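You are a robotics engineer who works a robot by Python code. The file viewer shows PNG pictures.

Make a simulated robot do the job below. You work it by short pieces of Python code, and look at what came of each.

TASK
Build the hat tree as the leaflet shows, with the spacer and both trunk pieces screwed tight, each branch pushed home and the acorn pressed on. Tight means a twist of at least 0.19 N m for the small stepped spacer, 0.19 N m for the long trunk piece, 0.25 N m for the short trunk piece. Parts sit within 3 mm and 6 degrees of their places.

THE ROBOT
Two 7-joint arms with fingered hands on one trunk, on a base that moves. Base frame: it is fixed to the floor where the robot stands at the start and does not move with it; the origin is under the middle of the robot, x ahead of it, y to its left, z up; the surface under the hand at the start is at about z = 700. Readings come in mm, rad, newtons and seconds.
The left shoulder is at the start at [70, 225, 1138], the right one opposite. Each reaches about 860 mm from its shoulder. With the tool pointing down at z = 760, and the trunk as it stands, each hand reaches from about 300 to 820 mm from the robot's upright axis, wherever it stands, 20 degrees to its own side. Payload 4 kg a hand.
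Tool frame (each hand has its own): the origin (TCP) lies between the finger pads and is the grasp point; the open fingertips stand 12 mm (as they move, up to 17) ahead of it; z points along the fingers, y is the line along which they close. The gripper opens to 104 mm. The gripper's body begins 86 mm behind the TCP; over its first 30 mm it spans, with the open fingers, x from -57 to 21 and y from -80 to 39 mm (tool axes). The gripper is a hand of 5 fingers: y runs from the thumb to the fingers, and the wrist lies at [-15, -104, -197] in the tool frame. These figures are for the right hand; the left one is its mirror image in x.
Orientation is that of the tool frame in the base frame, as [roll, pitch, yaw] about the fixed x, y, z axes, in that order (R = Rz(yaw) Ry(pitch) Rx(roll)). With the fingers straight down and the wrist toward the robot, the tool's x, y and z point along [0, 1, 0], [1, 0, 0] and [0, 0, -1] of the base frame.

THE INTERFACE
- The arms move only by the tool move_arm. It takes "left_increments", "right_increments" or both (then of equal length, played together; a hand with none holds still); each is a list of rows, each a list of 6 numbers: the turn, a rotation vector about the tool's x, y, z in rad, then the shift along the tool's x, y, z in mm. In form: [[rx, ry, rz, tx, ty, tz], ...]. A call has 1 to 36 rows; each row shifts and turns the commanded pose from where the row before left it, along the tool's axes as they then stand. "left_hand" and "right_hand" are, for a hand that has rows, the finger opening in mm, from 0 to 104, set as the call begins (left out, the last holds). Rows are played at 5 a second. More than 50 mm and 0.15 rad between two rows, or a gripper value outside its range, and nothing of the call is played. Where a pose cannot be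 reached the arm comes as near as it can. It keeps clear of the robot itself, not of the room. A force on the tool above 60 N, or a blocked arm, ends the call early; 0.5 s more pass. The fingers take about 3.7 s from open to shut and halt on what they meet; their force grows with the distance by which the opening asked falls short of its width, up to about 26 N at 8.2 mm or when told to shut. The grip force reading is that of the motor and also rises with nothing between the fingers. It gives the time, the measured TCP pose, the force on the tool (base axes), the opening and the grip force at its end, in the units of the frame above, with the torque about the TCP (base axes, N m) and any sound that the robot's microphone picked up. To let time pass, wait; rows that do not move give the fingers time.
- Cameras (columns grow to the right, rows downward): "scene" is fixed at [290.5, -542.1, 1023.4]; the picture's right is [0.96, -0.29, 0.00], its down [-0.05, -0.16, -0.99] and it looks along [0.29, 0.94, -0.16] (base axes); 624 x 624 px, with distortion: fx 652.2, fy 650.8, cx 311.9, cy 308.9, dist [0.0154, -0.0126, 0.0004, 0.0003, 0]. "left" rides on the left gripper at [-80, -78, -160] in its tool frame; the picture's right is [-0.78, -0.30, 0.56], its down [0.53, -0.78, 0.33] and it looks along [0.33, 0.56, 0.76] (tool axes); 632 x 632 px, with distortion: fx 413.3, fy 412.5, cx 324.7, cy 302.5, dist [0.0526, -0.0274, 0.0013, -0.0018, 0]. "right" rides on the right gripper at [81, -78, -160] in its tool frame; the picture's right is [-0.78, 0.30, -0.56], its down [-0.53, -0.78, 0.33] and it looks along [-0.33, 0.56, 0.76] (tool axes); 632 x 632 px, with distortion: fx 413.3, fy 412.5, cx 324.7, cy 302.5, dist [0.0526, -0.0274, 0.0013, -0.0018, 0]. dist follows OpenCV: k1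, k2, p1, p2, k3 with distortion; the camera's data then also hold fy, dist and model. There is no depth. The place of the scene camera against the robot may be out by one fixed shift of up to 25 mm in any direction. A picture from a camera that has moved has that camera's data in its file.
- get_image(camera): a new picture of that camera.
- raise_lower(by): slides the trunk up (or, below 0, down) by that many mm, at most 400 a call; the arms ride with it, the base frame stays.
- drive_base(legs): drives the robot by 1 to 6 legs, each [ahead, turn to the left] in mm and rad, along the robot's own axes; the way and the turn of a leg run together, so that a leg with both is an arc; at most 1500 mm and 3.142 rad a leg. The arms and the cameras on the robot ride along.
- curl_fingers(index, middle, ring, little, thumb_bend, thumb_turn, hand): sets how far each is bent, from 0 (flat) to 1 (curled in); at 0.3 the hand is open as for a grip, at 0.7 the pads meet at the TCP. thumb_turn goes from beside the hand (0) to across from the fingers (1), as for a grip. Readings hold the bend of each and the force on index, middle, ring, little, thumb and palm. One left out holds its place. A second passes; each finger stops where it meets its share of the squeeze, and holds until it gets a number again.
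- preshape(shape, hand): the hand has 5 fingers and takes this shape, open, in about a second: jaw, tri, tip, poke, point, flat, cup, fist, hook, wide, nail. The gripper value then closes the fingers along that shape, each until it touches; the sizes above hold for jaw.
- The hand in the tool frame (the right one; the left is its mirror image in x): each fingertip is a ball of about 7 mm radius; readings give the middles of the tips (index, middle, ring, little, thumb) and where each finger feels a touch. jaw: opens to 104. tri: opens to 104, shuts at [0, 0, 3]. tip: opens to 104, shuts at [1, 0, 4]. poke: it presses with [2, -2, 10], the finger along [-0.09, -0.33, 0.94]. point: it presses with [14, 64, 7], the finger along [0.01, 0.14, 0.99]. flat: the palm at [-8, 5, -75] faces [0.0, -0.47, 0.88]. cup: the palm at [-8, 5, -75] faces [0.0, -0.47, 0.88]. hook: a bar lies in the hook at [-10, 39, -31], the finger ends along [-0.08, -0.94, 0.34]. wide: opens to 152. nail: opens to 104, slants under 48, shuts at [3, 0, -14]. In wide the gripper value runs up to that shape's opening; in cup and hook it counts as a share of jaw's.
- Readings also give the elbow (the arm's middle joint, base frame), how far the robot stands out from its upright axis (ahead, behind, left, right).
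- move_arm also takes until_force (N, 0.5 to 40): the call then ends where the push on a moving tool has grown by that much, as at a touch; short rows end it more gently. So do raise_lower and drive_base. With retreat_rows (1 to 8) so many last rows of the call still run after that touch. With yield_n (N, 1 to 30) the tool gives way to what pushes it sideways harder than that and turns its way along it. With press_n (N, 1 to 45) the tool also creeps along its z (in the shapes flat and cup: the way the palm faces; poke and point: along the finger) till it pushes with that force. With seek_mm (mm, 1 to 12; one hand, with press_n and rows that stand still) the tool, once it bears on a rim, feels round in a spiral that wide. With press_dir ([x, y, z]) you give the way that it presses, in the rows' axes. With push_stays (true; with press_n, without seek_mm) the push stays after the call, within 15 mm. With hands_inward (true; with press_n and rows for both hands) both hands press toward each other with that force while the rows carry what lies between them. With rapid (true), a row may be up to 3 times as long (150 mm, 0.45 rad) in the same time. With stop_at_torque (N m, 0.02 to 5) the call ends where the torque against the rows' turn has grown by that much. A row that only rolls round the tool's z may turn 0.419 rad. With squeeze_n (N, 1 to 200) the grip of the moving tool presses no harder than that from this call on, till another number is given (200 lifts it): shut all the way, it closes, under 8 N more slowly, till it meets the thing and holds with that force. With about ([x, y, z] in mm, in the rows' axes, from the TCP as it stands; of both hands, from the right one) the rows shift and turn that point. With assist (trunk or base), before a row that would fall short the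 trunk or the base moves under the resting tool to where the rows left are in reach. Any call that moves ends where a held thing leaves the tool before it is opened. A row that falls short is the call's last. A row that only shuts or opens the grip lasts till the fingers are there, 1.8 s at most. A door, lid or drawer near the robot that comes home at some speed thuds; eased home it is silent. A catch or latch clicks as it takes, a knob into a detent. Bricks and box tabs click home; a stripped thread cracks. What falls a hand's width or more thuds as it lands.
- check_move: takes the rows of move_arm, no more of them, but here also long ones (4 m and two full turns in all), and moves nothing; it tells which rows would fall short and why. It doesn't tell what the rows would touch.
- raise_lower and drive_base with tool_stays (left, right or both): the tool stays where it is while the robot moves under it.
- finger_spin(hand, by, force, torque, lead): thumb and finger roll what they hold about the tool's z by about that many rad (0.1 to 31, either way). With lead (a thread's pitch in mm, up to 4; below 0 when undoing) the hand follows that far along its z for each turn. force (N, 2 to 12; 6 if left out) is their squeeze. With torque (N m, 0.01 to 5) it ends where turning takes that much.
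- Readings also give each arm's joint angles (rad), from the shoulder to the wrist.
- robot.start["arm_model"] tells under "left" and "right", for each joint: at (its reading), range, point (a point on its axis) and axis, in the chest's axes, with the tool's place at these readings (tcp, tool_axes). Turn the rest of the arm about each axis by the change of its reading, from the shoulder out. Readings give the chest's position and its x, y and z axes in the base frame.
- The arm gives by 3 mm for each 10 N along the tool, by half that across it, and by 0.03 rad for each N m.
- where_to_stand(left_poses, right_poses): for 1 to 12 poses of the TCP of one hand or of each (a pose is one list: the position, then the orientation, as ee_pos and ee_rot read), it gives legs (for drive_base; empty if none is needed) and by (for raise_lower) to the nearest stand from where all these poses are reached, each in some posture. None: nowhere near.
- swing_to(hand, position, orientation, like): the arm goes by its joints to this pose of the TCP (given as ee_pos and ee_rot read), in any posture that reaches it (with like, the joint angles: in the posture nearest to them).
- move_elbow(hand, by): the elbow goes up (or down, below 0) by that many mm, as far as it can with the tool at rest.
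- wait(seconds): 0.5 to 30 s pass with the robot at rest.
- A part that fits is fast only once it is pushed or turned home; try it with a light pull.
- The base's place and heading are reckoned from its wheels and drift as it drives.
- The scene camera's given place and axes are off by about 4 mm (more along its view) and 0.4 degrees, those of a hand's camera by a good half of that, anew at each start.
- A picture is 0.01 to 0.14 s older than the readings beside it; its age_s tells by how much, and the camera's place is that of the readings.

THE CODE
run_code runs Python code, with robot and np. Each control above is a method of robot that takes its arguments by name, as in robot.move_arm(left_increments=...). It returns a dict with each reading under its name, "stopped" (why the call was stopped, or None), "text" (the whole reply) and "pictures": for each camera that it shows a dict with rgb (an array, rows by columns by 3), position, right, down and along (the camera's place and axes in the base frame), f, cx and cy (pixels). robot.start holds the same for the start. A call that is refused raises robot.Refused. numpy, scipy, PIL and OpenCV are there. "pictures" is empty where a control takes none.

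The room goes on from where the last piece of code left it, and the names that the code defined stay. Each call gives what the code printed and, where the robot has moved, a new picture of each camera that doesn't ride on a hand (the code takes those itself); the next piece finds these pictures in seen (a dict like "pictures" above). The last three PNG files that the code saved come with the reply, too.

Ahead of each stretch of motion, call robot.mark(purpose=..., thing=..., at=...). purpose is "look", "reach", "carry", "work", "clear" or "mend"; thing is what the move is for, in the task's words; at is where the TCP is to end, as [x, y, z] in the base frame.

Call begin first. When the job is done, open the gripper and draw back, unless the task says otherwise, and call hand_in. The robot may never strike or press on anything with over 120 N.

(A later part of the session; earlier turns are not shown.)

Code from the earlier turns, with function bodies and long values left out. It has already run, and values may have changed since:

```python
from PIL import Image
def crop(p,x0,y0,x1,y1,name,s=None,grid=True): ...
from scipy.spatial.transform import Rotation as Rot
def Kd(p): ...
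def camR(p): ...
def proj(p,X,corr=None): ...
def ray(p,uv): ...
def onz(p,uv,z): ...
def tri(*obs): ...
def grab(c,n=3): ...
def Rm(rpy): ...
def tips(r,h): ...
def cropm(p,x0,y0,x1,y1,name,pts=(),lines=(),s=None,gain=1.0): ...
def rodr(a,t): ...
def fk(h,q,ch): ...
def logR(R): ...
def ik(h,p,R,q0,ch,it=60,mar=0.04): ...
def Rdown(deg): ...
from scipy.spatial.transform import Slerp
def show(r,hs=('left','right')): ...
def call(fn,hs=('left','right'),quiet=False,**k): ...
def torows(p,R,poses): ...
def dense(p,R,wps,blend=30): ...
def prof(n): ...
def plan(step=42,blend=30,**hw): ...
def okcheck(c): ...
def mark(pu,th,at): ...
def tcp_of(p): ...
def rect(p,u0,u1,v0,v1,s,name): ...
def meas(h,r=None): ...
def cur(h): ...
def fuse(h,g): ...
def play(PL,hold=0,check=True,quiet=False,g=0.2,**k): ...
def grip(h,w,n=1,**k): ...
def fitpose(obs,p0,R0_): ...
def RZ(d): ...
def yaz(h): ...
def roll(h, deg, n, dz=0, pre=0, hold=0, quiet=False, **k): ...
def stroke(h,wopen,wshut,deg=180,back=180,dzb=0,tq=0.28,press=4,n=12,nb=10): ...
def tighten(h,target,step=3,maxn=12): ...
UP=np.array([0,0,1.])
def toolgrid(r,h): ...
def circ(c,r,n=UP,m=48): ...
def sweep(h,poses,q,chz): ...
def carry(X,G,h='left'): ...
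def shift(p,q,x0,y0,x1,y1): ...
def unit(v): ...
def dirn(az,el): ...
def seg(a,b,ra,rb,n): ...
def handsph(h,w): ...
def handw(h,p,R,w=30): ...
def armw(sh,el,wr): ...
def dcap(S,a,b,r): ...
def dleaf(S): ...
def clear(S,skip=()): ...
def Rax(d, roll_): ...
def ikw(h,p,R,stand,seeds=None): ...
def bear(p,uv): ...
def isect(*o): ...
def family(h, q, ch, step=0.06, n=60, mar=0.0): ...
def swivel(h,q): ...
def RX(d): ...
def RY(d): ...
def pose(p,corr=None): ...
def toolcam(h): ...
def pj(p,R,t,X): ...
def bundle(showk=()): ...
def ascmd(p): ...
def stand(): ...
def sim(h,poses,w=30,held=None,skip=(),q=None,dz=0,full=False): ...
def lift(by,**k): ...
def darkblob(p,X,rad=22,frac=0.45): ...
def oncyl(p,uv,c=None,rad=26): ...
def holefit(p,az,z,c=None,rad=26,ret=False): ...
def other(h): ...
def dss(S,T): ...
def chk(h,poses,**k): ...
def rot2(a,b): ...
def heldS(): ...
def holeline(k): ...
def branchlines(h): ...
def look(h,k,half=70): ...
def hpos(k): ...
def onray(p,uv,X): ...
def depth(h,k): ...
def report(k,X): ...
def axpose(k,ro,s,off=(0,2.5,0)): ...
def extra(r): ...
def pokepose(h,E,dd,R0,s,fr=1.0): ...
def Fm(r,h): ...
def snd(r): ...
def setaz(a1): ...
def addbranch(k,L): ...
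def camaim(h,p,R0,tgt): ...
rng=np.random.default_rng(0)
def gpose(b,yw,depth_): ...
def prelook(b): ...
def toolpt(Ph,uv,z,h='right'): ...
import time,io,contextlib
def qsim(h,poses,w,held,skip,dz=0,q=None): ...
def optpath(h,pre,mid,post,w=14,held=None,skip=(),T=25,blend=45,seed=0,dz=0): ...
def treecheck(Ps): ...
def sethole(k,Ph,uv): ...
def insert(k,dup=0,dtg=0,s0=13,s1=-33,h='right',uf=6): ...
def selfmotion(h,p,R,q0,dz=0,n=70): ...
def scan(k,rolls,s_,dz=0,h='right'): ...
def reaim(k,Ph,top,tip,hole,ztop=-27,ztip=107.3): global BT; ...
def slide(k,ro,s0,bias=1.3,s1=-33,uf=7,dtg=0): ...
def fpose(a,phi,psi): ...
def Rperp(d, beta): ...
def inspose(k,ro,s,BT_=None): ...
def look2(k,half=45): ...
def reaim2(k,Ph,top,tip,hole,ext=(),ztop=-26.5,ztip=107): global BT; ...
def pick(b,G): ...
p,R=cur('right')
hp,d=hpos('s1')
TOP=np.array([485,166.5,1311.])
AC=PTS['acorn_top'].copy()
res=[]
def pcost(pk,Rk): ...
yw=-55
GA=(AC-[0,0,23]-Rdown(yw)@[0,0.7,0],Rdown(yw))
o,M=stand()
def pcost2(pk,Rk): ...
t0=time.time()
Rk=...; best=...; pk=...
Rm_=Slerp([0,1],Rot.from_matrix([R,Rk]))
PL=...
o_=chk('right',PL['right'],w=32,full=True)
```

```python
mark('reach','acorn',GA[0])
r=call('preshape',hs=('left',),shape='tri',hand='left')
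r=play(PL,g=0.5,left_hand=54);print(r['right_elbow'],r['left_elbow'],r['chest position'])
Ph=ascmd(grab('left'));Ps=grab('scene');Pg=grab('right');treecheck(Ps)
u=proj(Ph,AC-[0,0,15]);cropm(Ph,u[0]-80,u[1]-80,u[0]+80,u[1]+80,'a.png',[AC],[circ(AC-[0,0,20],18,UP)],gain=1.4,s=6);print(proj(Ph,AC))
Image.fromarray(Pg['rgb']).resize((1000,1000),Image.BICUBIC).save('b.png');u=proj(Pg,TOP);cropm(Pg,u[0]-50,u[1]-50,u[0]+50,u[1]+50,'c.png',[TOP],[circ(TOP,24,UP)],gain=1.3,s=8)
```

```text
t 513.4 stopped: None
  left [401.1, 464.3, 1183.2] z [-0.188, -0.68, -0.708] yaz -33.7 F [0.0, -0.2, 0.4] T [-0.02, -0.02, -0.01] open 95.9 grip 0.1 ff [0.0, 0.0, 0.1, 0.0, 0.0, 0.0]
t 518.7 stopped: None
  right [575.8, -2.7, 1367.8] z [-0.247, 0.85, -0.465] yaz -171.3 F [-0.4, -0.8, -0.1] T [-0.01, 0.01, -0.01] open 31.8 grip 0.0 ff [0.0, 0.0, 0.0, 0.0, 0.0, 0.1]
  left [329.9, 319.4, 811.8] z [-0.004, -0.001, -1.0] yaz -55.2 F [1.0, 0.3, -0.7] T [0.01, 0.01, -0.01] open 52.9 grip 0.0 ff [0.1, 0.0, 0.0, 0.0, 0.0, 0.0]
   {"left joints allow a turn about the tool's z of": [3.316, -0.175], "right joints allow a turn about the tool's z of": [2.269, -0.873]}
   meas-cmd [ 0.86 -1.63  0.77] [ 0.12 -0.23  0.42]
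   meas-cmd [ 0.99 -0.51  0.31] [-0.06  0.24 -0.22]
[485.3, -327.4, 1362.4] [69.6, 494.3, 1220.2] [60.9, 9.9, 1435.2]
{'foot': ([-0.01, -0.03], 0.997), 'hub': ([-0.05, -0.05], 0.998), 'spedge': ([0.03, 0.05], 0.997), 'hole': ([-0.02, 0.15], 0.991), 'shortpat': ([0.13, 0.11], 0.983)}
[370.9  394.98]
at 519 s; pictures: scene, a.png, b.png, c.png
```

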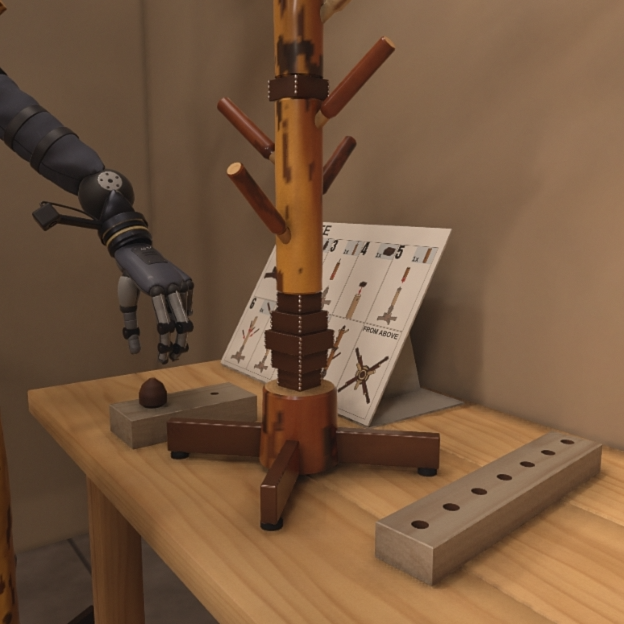

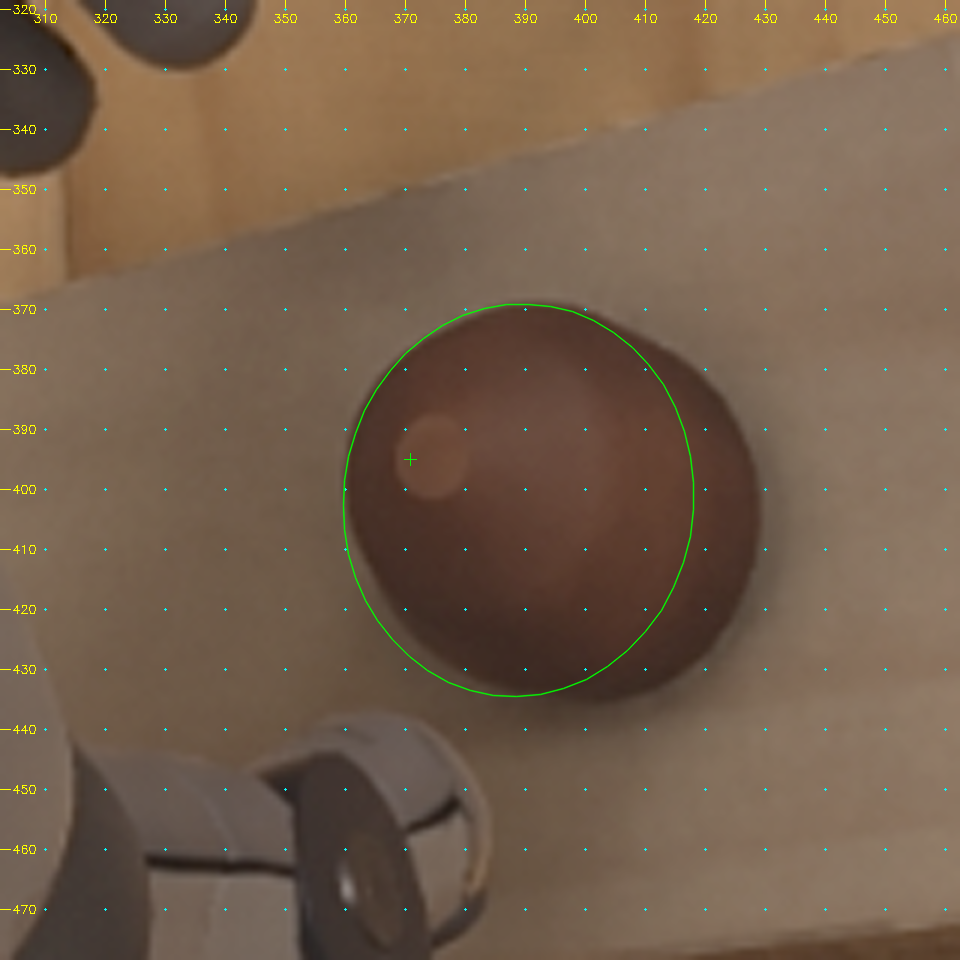

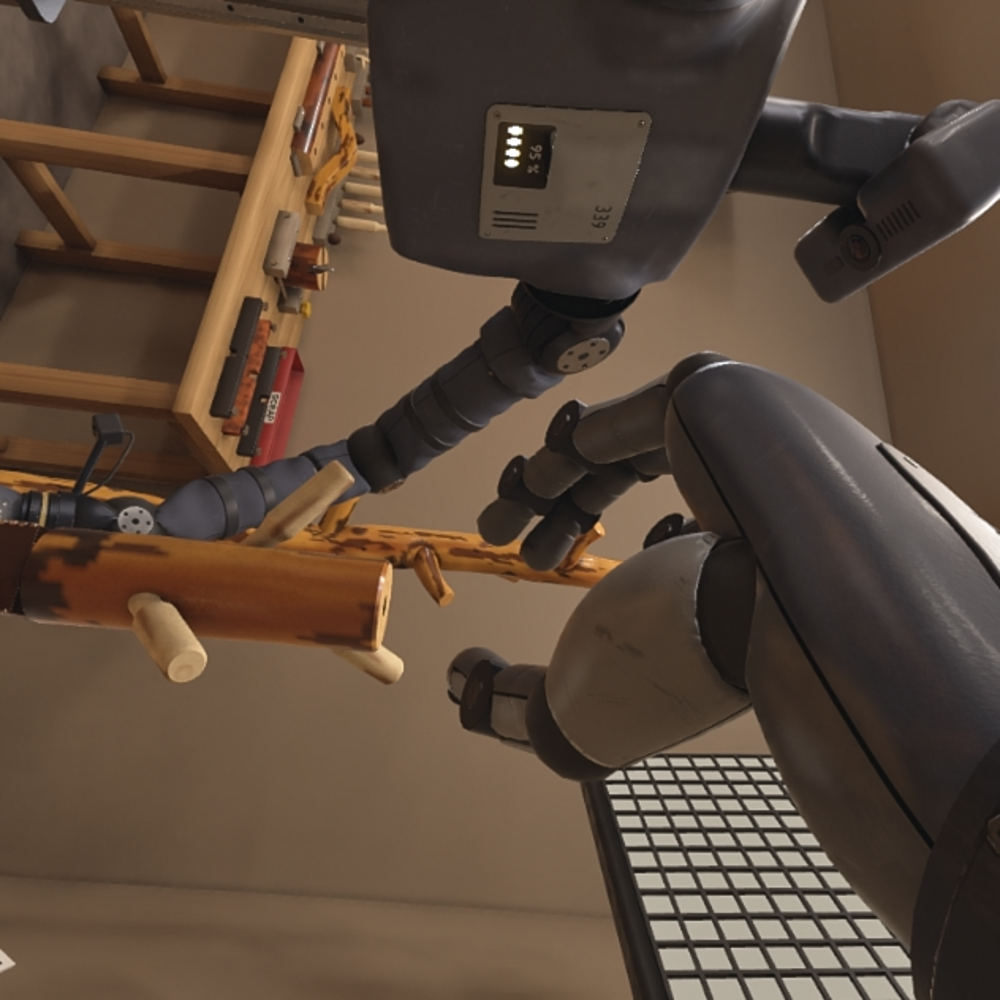

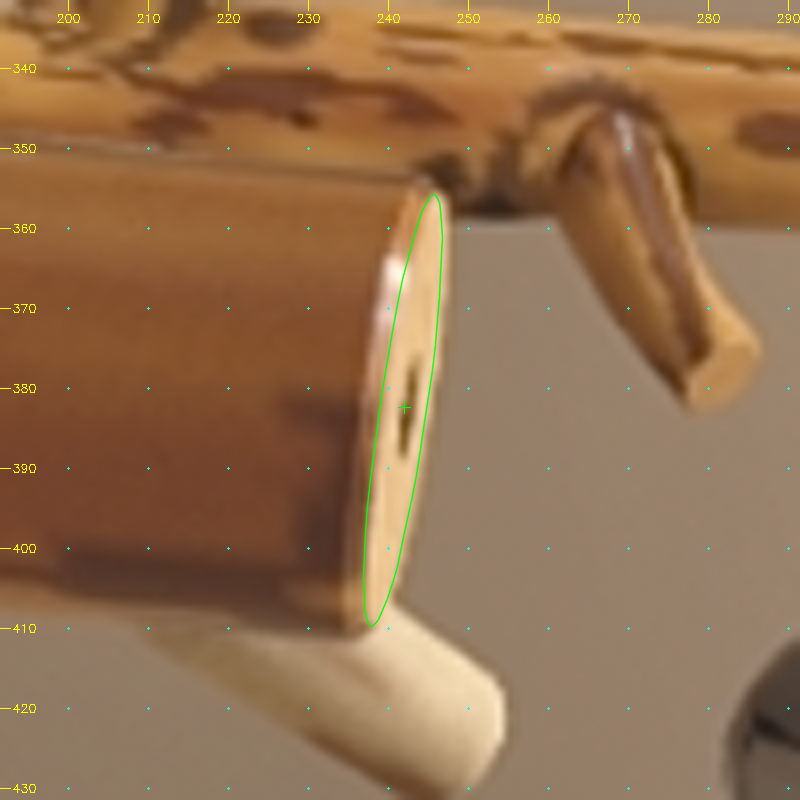

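```python
RT0=Pg
X=onz(Ph,(374.4,394.5),AC[2]-0.3);print(X-AC);GA=(GA[0]+X-AC,GA[1]);AC=X
mark('reach','acorn',GA[0])
r=play(plan(step=16,left=[GA]))
r=grip('left',26,n=3,squeeze_n=18);print(r['left_fingertips'])
p,R=cur('left');AT=R.T@(AC-p);print(AT)
assert 28<r['left_opening']<40 and r['left_grip_force']>8
mark('carry','acorn',TOP+[0,0,40])
r=play(plan(step=14,left=[(p+[0,0,42],R)]));print(r['left_fingertips'])
Ph=ascmd(grab('left'));Ps=grab('scene');p,R=cur('left');T=p+R@AT
u=proj(Ph,T-[0,0,15]);cropm(Ph,u[0]-80,u[1]-70,u[0]+100,u[1]+90,'a.png',[T],gain=1.4,s=6)
u=proj(Ps,T);cropm(Ps,u[0]-35,u[1]-15,u[0]+35,u[1]+70,'b.png',[T-[0,0,z] for z in (0,37,50)],gain=1.5,s=12)
```

```text
[-1.83 -0.55 -0.3 ]
t 520.2 stopped: None
  left [325.1, 321.0, 754.2] z [-0.006, -0.002, -1.0] yaz -55.2 F [-0.2, 0.3, -0.3] T [-0.04, -0.01, -0.03] open 52.9 grip 0.0 ff [0.0, 0.0, 0.1, 0.1, 0.0, 0.0]
   {"left joints allow a turn about the tool's z of": [2.618, -0.175]}
   meas-cmd [-1.97  1.64  1.01] [-0.12  0.33 -0.22]
t 521.9 stopped: None
  left [325.1, 320.8, 754.4] z [-0.004, -0.001, -1.0] yaz -55.2 F [0.6, -0.6, 0.1] T [0.0, 0.02, 0.02] open 30.1 grip 12.2 ff [5.5, 7.0, 0.0, 0.0, 11.3, 0.0]
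   {'left_mean force': [0.01, -0.23, 0.0], 'left_touch': [[-4.6, 17.3, 4.3], [8.6, 17.1, 4.0], None, None, [1.4, -16.1, 2.2]], 'right_mean force': [-0.07, 0.26, -0.07], "left joints allow a turn about the tool's z of": [2.618, -0.175]}
   meas-cmd [-1.58  1.11  1.01] [-0.03  0.17 -0.18]
[[-8.5, 21.0, 4.8], [9.8, 23.1, 4.4], [23.5, -6.5, -64.1], [36.6, -7.3, -69.8], [-0.7, -20.6, 1.6]]
[  0.11   1.19 -22.8 ]
t 523.4 stopped: None
  left [326.0, 321.2, 796.3] z [-0.004, -0.001, -1.0] yaz -55.2 F [0.2, 0.3, 0.5] T [-0.03, 0.01, 0.01] open 29.8 grip 12.4 ff [4.7, 6.7, 0.0, 0.1, 10.7, 0.0]
   {'left_touch': [[-4.9, 17.2, 3.8], [8.5, 18.6, 4.0], None, None, [1.3, -16.1, 2.6]], "left joints allow a turn about the tool's z of": [3.316, -0.175]}
   meas-cmd [-0.68  1.51  0.91] [-0.03  0.17 -0.18]
[[-8.4, 20.8, 3.1], [9.8, 23.1, 4.4], [25.1, -3.5, -65.1], [36.9, -6.0, -70.8], [-0.3, -20.8, 2.1]]
at 523 s; pictures: scene, a.png, b.png
```

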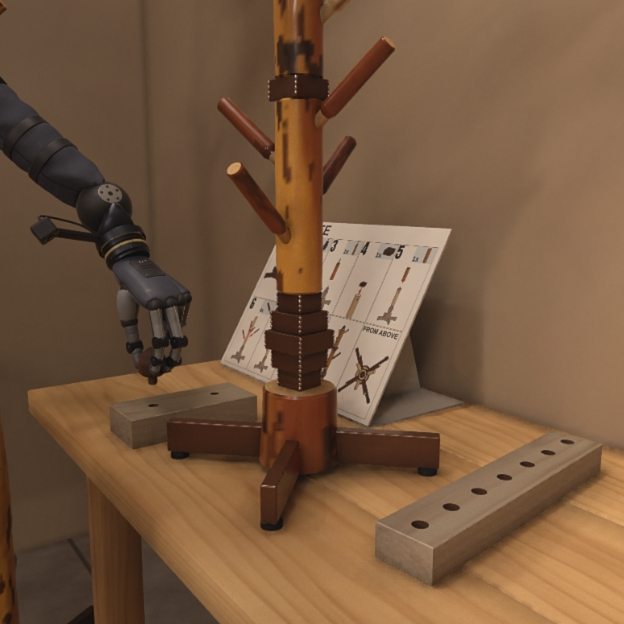

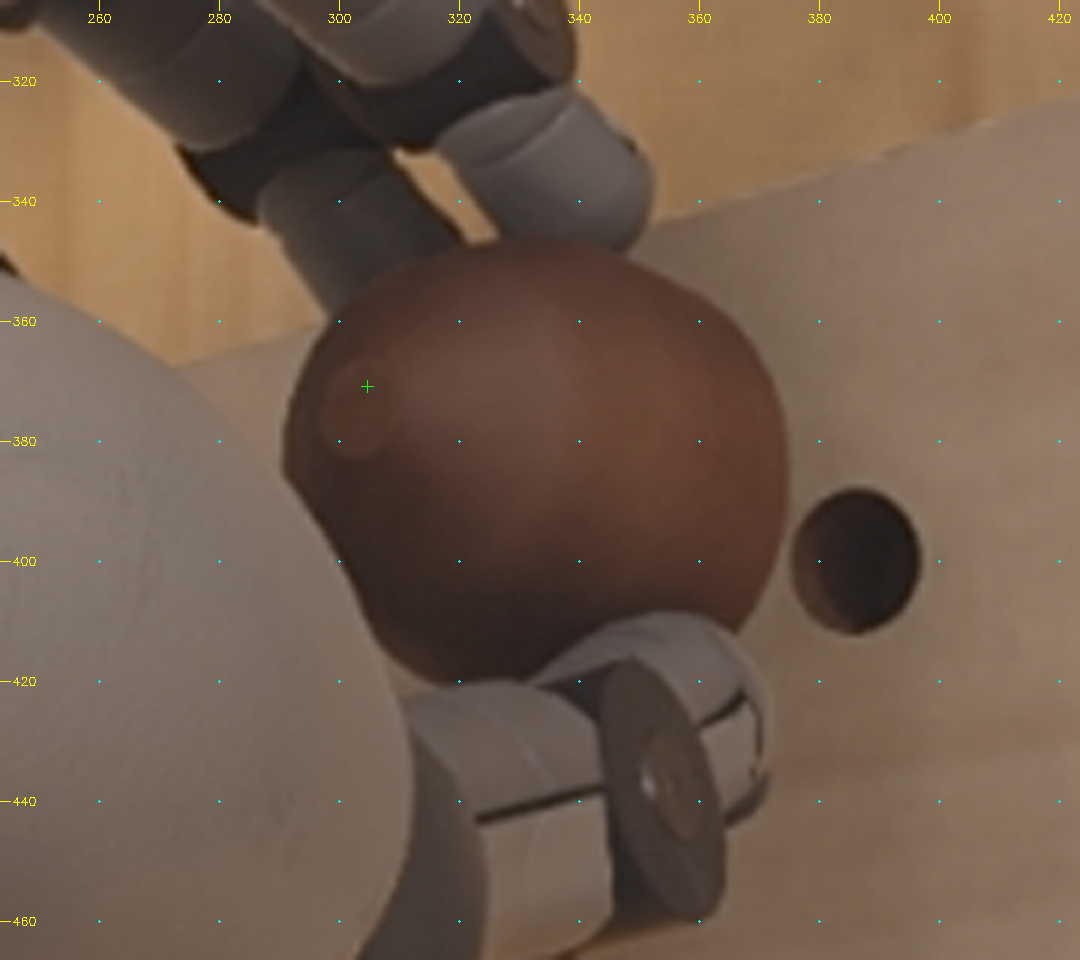

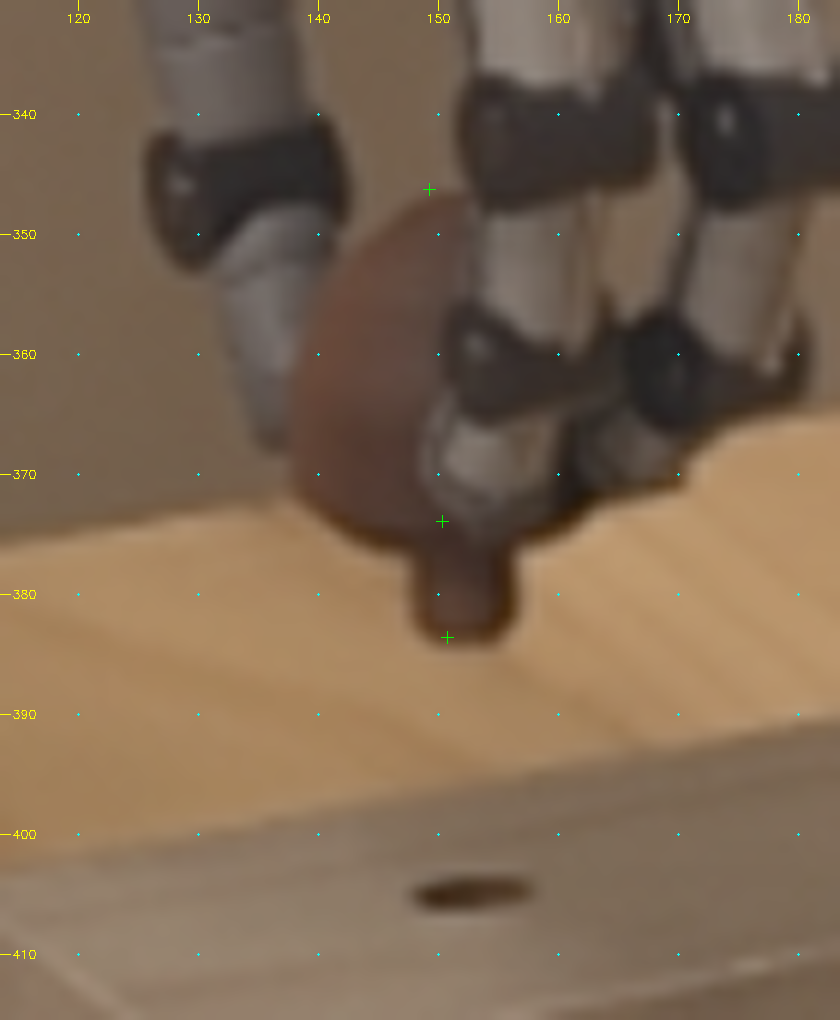

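```python
LA0=Ph;AT=toolpt(Ph,(303.2,374.5),-22.3,'left');HH=toolpt(Ph,(386.2,400),-22.3+37.3+42,'left');print(AT,HH)
TOP=np.array([485,166.5,1311.4]);p,R=cur('left');R=Rdown(-55)
PEG=np.array([AT[0]*0.4+HH[0]*0.6,AT[1]*0.4+HH[1]*0.6,26.8]);I=(TOP+[0,0,30.2]-R@PEG,R);print(I[0])
W=[(np.array([330,350,1080.]),R),(np.array([360,330,1290.]),R),(np.array([420,250,1400.]),R),(I[0]+[0,0,22],R),I]
PL=plan(blend=35,left=W);o_=chk('left',PL['left'],w=32,held=np.array([[0,0,0,20],[0,0,22,7.]]));assert min(x['hand'][0] for x in o_)>35 and min(x['arm'][0] for x in o_)>50
mark('carry','acorn',I[0])
r=play(PL,g=0.5);print(r['left_fingertips'])
def alook():
    Ph=ascmd(grab('left'));Pg=grab('right');p,R=cur('left');T=p+R@AT;Q=p+R@PEG
    cropm(Ph,270,320,450,460,'a.png',[T,TOP],[circ(TOP,6,UP),circ(TOP,24,UP)],gain=1.4,s=6)
    u=proj(Pg,TOP+[0,0,25]);cropm(Pg,u[0]-45,u[1]-40,u[0]+45,u[1]+40,'b.png',[TOP,T,Q],[circ(Q,6,UP),circ(TOP,6,UP)],gain=1.4,s=11);return Ph,Pg
Ph,Pg=alook()
```

```text
[  1.59   0.38 -22.3 ] [ 1.14  1.72 57.  ]
[ 483.24  166.71 1368.4 ]
left 21 rows: err 0.0 margin 0.26 hand (39, 'tree') arm (78, 'ls') held (18, 'tree') elbow [ 275.  489. 1429.] sw 71 [ 1.52  0.54 -1.08  1.9   1.64 -1.38  0.06]
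  other arm 117
   every row is in reach
t 528.0 stopped: None
  left [482.1, 167.5, 1367.2] z [0.001, 0.002, -1.0] yaz -55.0 F [0.3, -0.7, 0.3] T [-0.02, -0.03, -0.02] open 29.8 grip 12.1 ff [4.7, 6.7, 0.0, 0.1, 10.5, 0.0]
   {'left_touch': [[-4.3, 17.5, 3.1], [7.8, 17.8, 4.0], None, None, [0.6, -15.6, 2.3]], "left joints allow a turn about the tool's z of": [2.793, -3.316]}
   meas-cmd [-1.14  0.79 -1.2 ] [ 0.14 -0.04 -0.05]
[[-8.4, 20.8, 3.1], [9.8, 23.1, 4.4], [25.1, -3.5, -65.1], [36.9, -6.0, -70.8], [-0.3, -20.8, 2.1]]
at 528 s; pictures: scene, a.png, b.png
```

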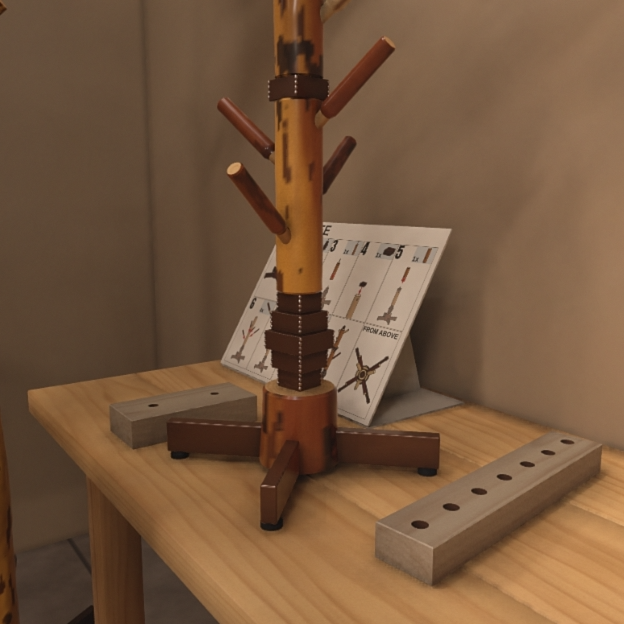

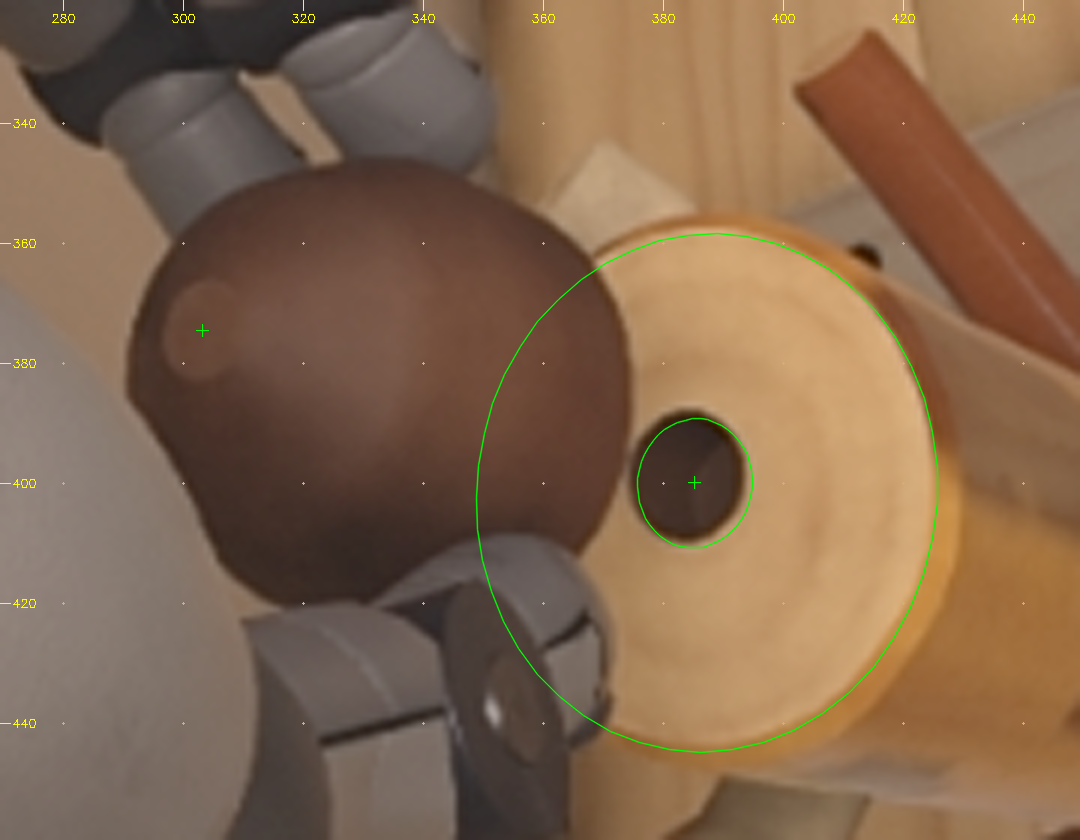

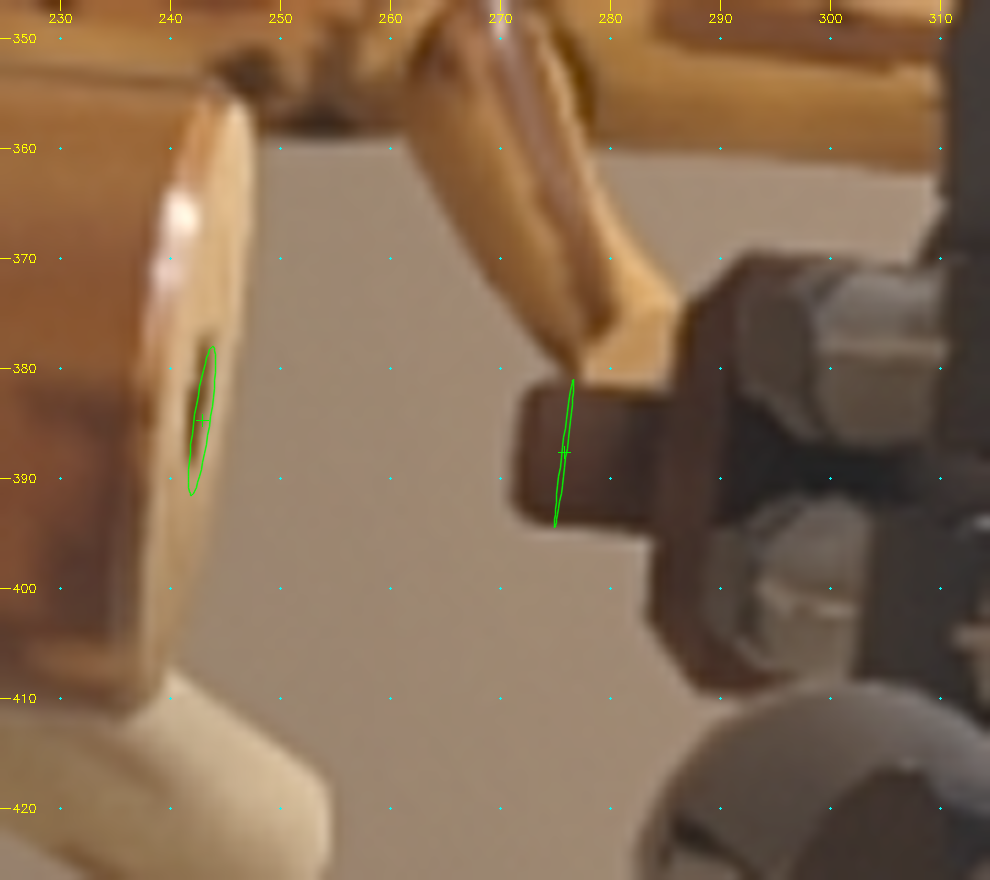

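```python
import inspect
Ph,Pg=alook()
print(cur('left'),meas('left'))
```

```text
(array([ 482.67,  167.11, 1367.8 ]), array([[ 0.82,  0.57,  0.  ],
       [ 0.57, -0.82,  0.  ],
       [ 0.  , -0.  , -1.  ]])) (array([ 482.1,  167.5, 1367.2]), array([[ 0.82,  0.57,  0.  ],
       [ 0.57, -0.82,  0.  ],
       [ 0.  , -0.  , -1.  ]]))
at 528 s; pictures: a.png, b.png
```

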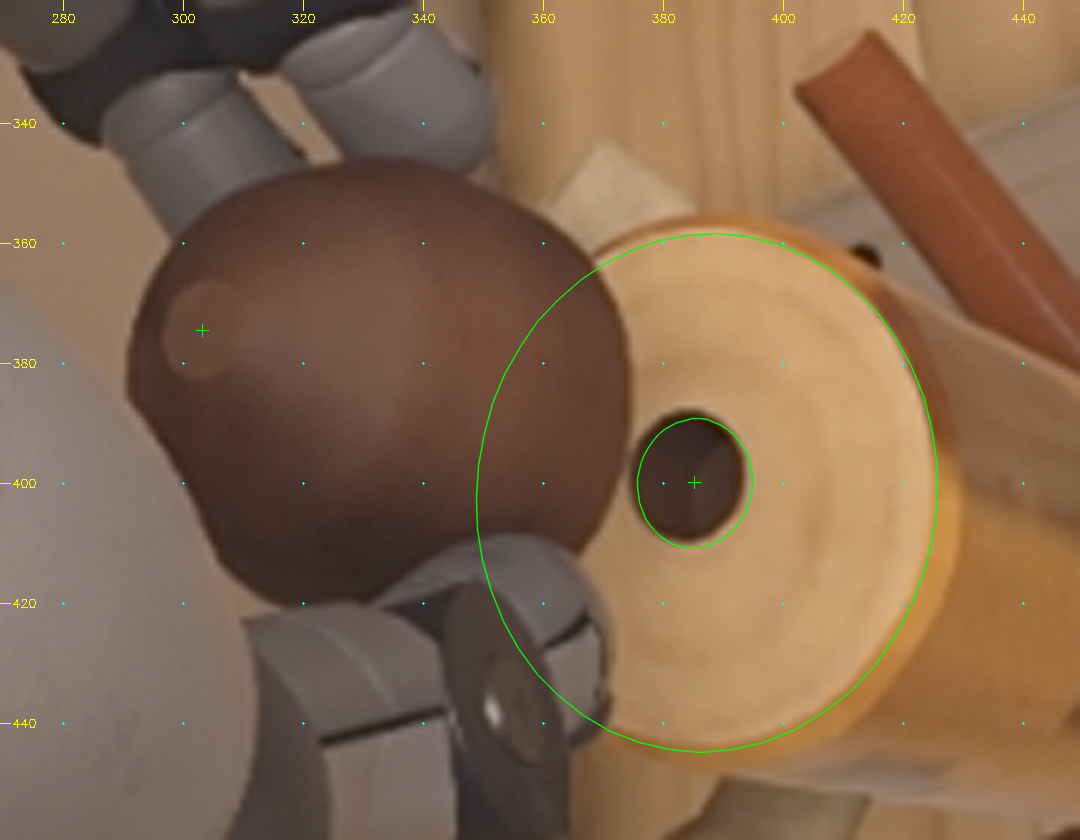

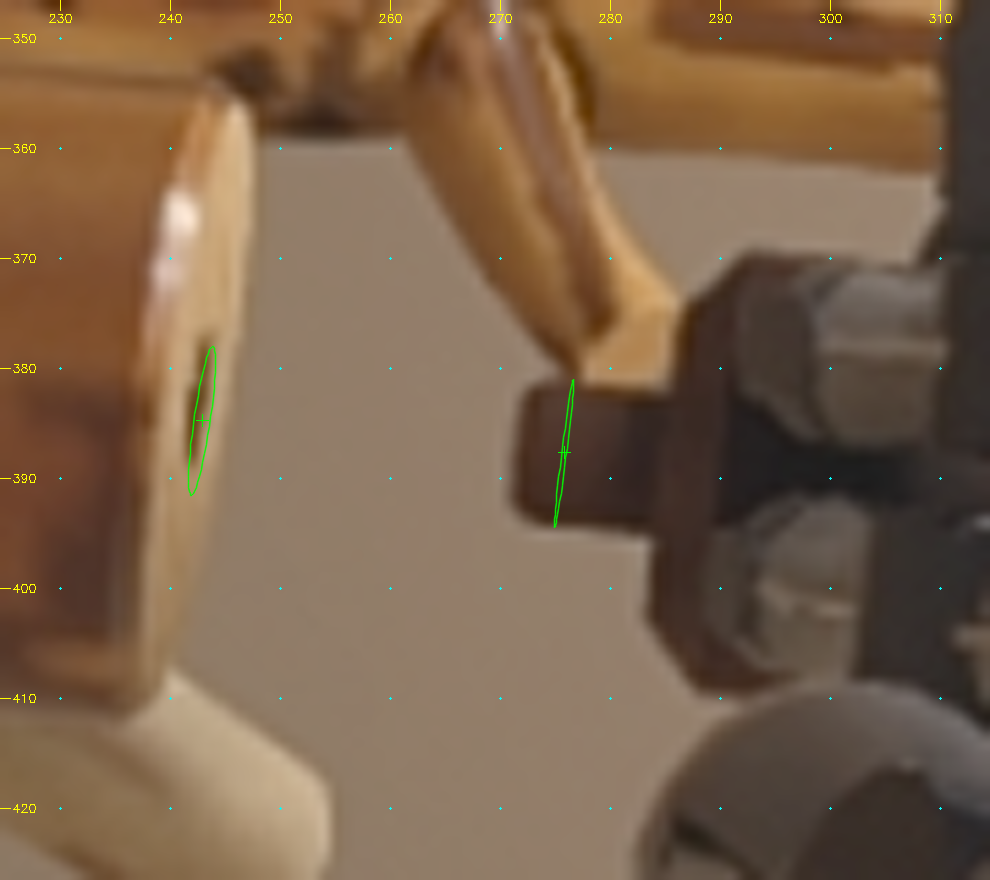

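```python
p,R=cur('left')
H1=onz(Ph,(384.2,398.8),TOP[2]);print('own hole',H1,'peg',p+R@PEG,'top',p+R@AT)
print('own cam',Ph['position'],'dir',unit(TOP-np.array(Ph['position'])))
print('right cam',Pg['position'],Pg['right'],Pg['down'],Pg['along'])
# side view: offset perpendicular to the view
v=unit((TOP-np.array(Pg['position']))*[1,1,0]);w=np.cross(UP,v);print('view',v,'w',w)
def inplane(P,uv,n=v,X0=TOP):
    from scipy.optimize import least_squares
    w_=np.cross(UP,n)
    s=least_squares(lambda a:proj(P,X0+a[0]*w_+a[1]*UP)-np.array(uv),[0,0]).x;return s
print('hole',inplane(Pg,(242.7,382.8)),'peg tip',inplane(Pg,(271.3,387.7)),'peg root',inplane(Pg,(284.7,388.7)))
print('trunk edges',inplane(Pg,(245.5,354.5)),inplane(Pg,(237.5,411)))
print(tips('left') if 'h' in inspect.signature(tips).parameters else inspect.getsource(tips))
```

```text
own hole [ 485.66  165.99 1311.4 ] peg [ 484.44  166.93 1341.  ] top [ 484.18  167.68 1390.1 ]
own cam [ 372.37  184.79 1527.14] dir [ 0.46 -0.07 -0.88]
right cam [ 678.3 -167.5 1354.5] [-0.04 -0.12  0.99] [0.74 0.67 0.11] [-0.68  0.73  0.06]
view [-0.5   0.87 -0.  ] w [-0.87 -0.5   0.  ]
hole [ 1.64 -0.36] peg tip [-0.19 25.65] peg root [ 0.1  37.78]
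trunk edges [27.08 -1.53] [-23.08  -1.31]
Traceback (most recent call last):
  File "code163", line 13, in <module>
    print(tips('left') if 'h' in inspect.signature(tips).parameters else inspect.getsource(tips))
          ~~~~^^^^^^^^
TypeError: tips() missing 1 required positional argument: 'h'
at 528 s; pictures: none, as the robot has not moved
```

```python
p,R=cur('left');tgt=p+[-1.4,-1.0,-22.5]
mark('carry','acorn',tgt+[0,0,-15])
r=play(plan(step=12,left=[(tgt,R)]),g=0)
Ph,Pg=alook()
```

```text
t 528.8 stopped: None
  left [479.5, 165.2, 1345.7] z [0.001, 0.002, -1.0] yaz -55.0 F [0.1, 0.0, 0.5] T [0.05, 0.01, -0.02] open 29.8 grip 12.6 ff [4.8, 6.7, 0.0, 0.0, 10.5, 0.1]
   {'left_touch': [[-5.2, 16.6, 2.9], [7.2, 17.7, 4.3], None, None, [-0.1, -15.0, 3.1]], "left joints allow a turn about the tool's z of": [2.793, -3.316]}
   meas-cmd [-1.77 -0.91  0.4 ] [ 0.07 -0.02 -0.02]
at 529 s; pictures: scene, a.png, b.png
```

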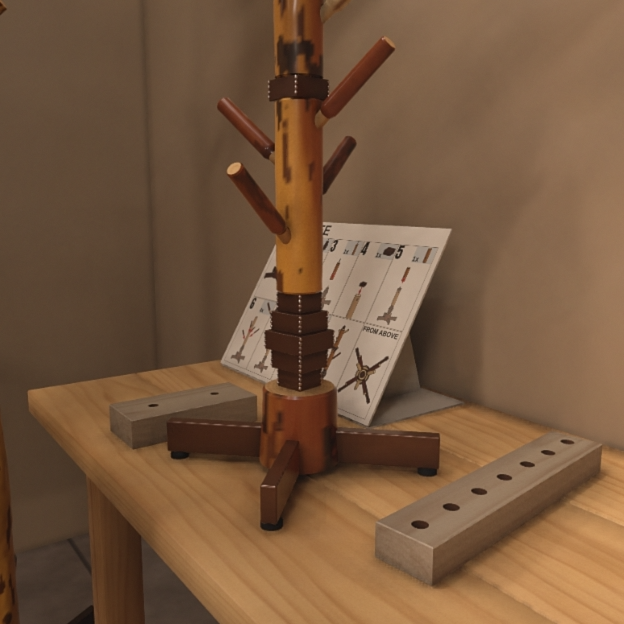

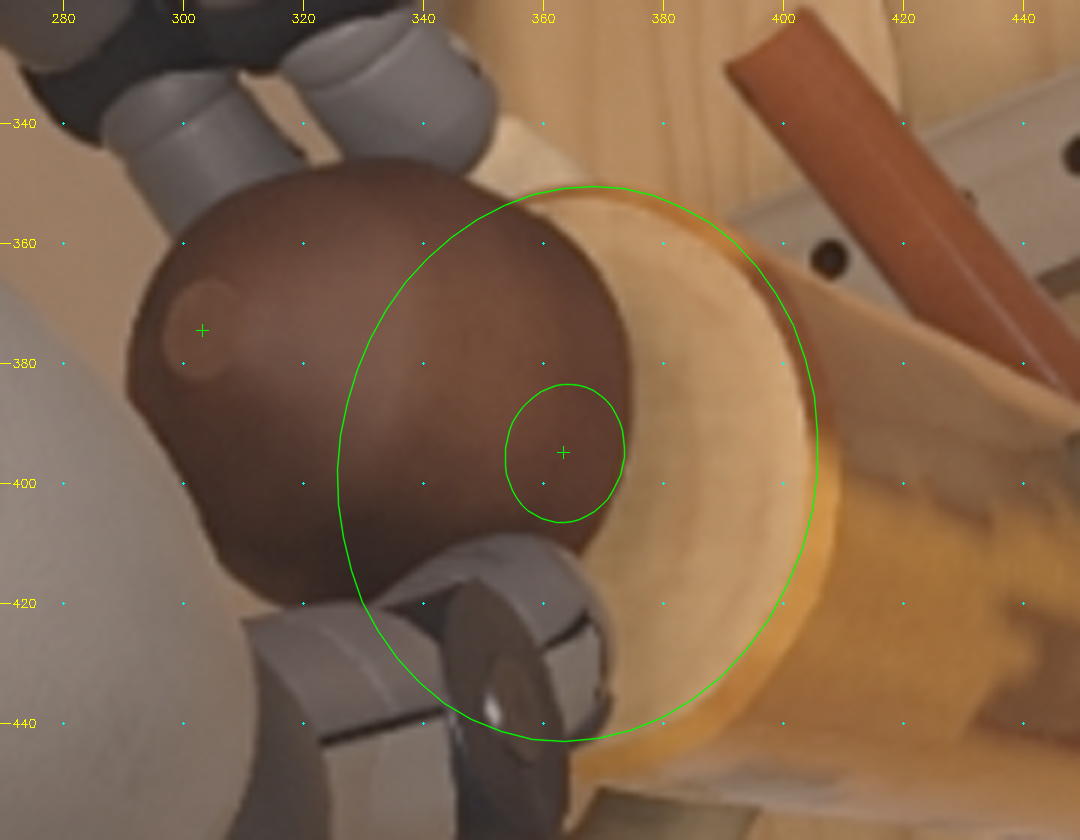

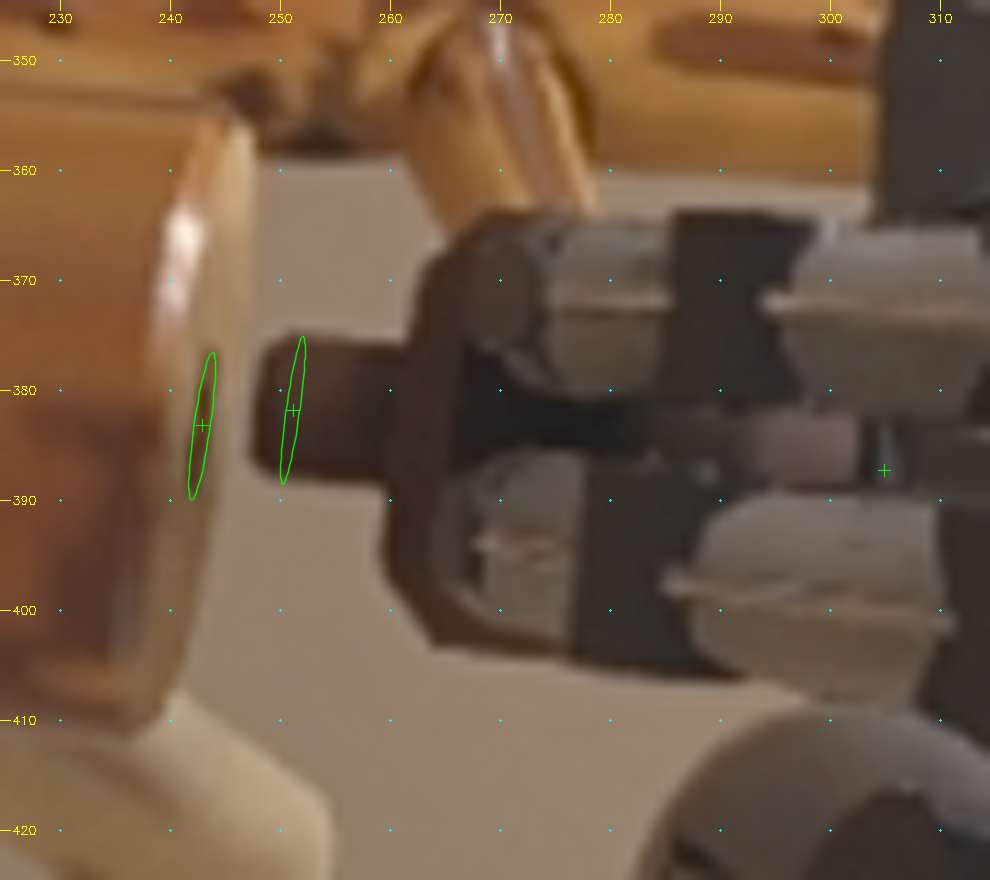

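```python
p,R=cur('left')
r=play({'left':[(p+[1.0,0.7,-1.5],R),(p+[1.1,0.8,-3.5],R),(p+[1.1,0.8,-5.5],R),(p+[1.1,0.8,-7.5],R)]},g=0,until_force=2.5)
print(snd(r))
Ph,Pg=alook()
```

```text
t 530.2 stopped: None
  left [479.9, 165.9, 1339.2] z [0.001, 0.002, -1.0] yaz -55.0 F [0.5, -0.7, -1.0] T [-0.03, -0.01, -0.02] open 29.7 grip 11.9 ff [4.7, 7.8, 0.0, 0.0, 10.6, 0.0]
   {'left_touch': [[-5.1, 17.0, 3.9], [7.8, 19.1, 4.0], None, None, [1.9, -16.7, 3.2]], "left joints allow a turn about the tool's z of": [2.793, -3.316]}
   meas-cmd [-2.47 -1.01  1.4 ] [ 0.07 -0.02 -0.02]
[]
at 530 s; pictures: scene, a.png, b.png
```

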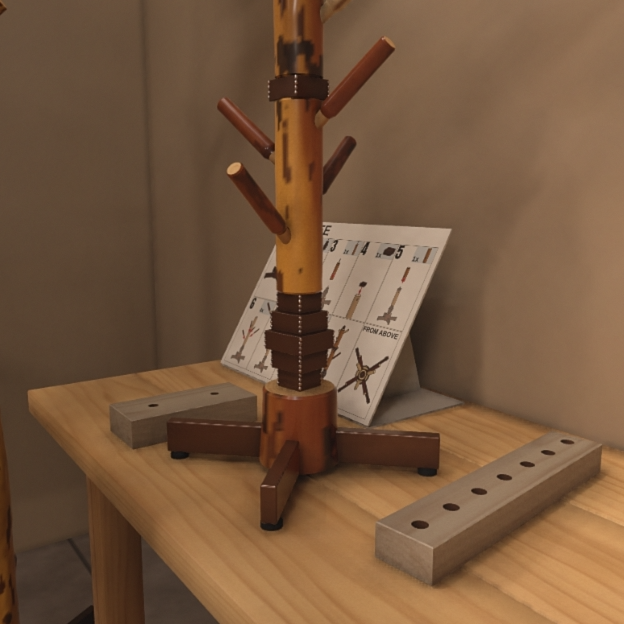

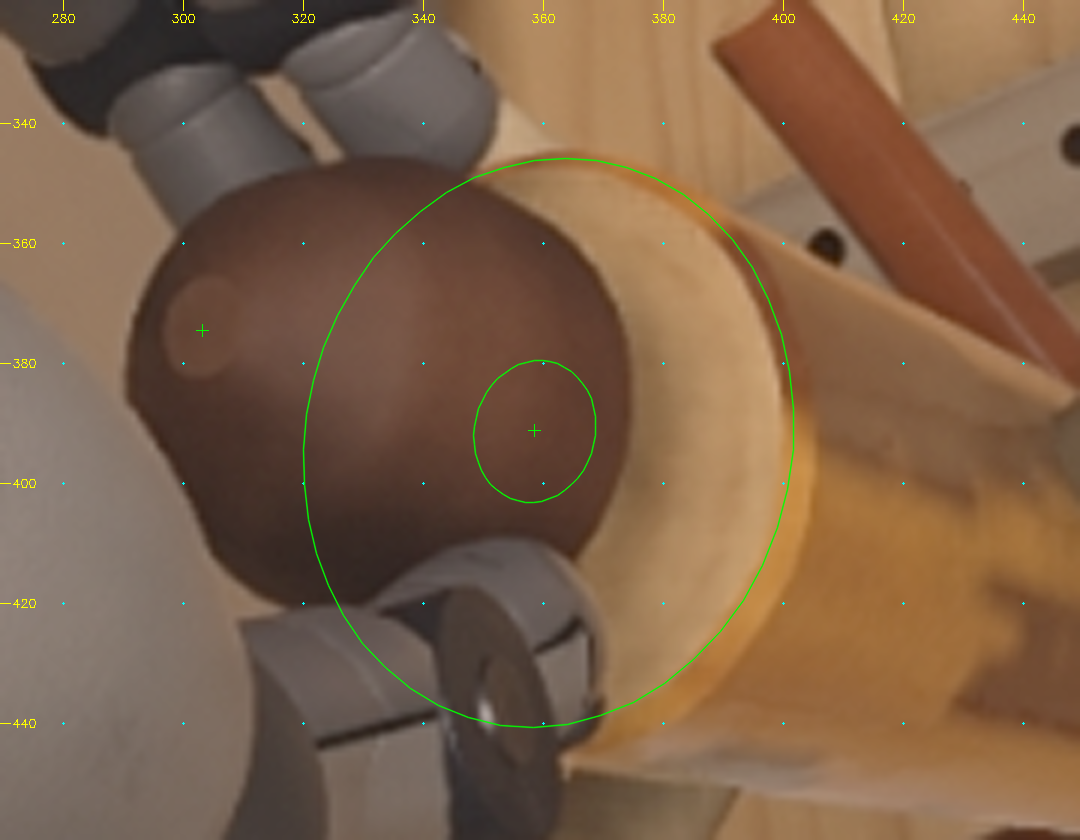

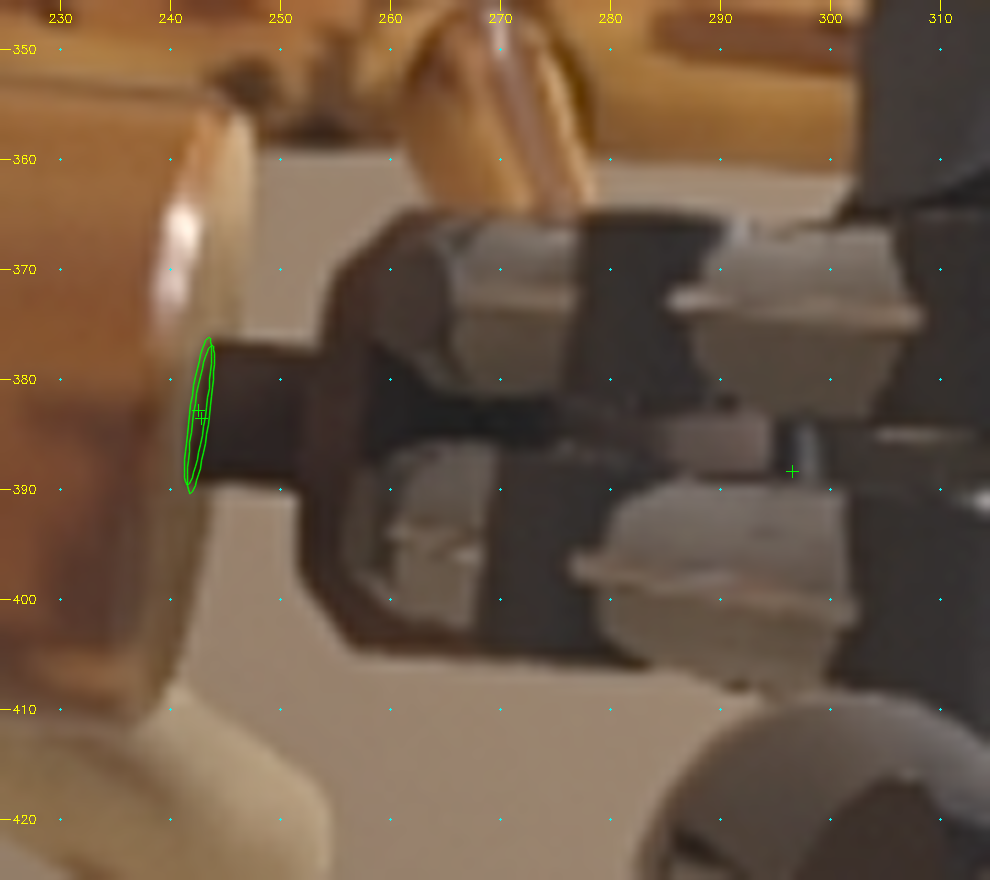

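```python
p,R=cur('left')
mark('work','acorn',p+[0,0,-10])
r=play({'left':[(p+[0,0,-2.0*k],R) for k in range(1,9)]},g=0,until_force=9,left_hand=22,squeeze_n=22)
print(snd(r))
Ph,Pg=alook()
```

```text
t 532.5 stopped: stopped in row 8 (left hand): the force on the tool changed by as much as was asked; the commanded pose now lies on the row's line, as far along as the tool got
  left [481.1, 164.7, 1329.0] z [0.008, -0.001, -1.0] yaz -55.1 F [0.4, 0.4, 1.8] T [0.01, 0.01, 0.06] open 27.2 grip 19.6 ff [8.5, 12.2, 0.0, 0.1, 18.1, 0.1]
   {'left_touch': [[-5.3, 16.0, 3.9], [8.0, 17.4, 3.2], None, None, [1.1, -15.9, 2.9]], "left joints allow a turn about the tool's z of": [2.967, -3.316], 'heard': 'snap', 'stopped in row 8 (left hand)': "the force on the tool changed by as much as was asked; the commanded pose now lies on the row's line, as far along as the tool got"}
   meas-cmd [-1.27 -2.21  7.2 ] [-0.14 -0.44 -0.08]
['heard: snap']
at 532 s; pictures: scene, a.png, b.png
```

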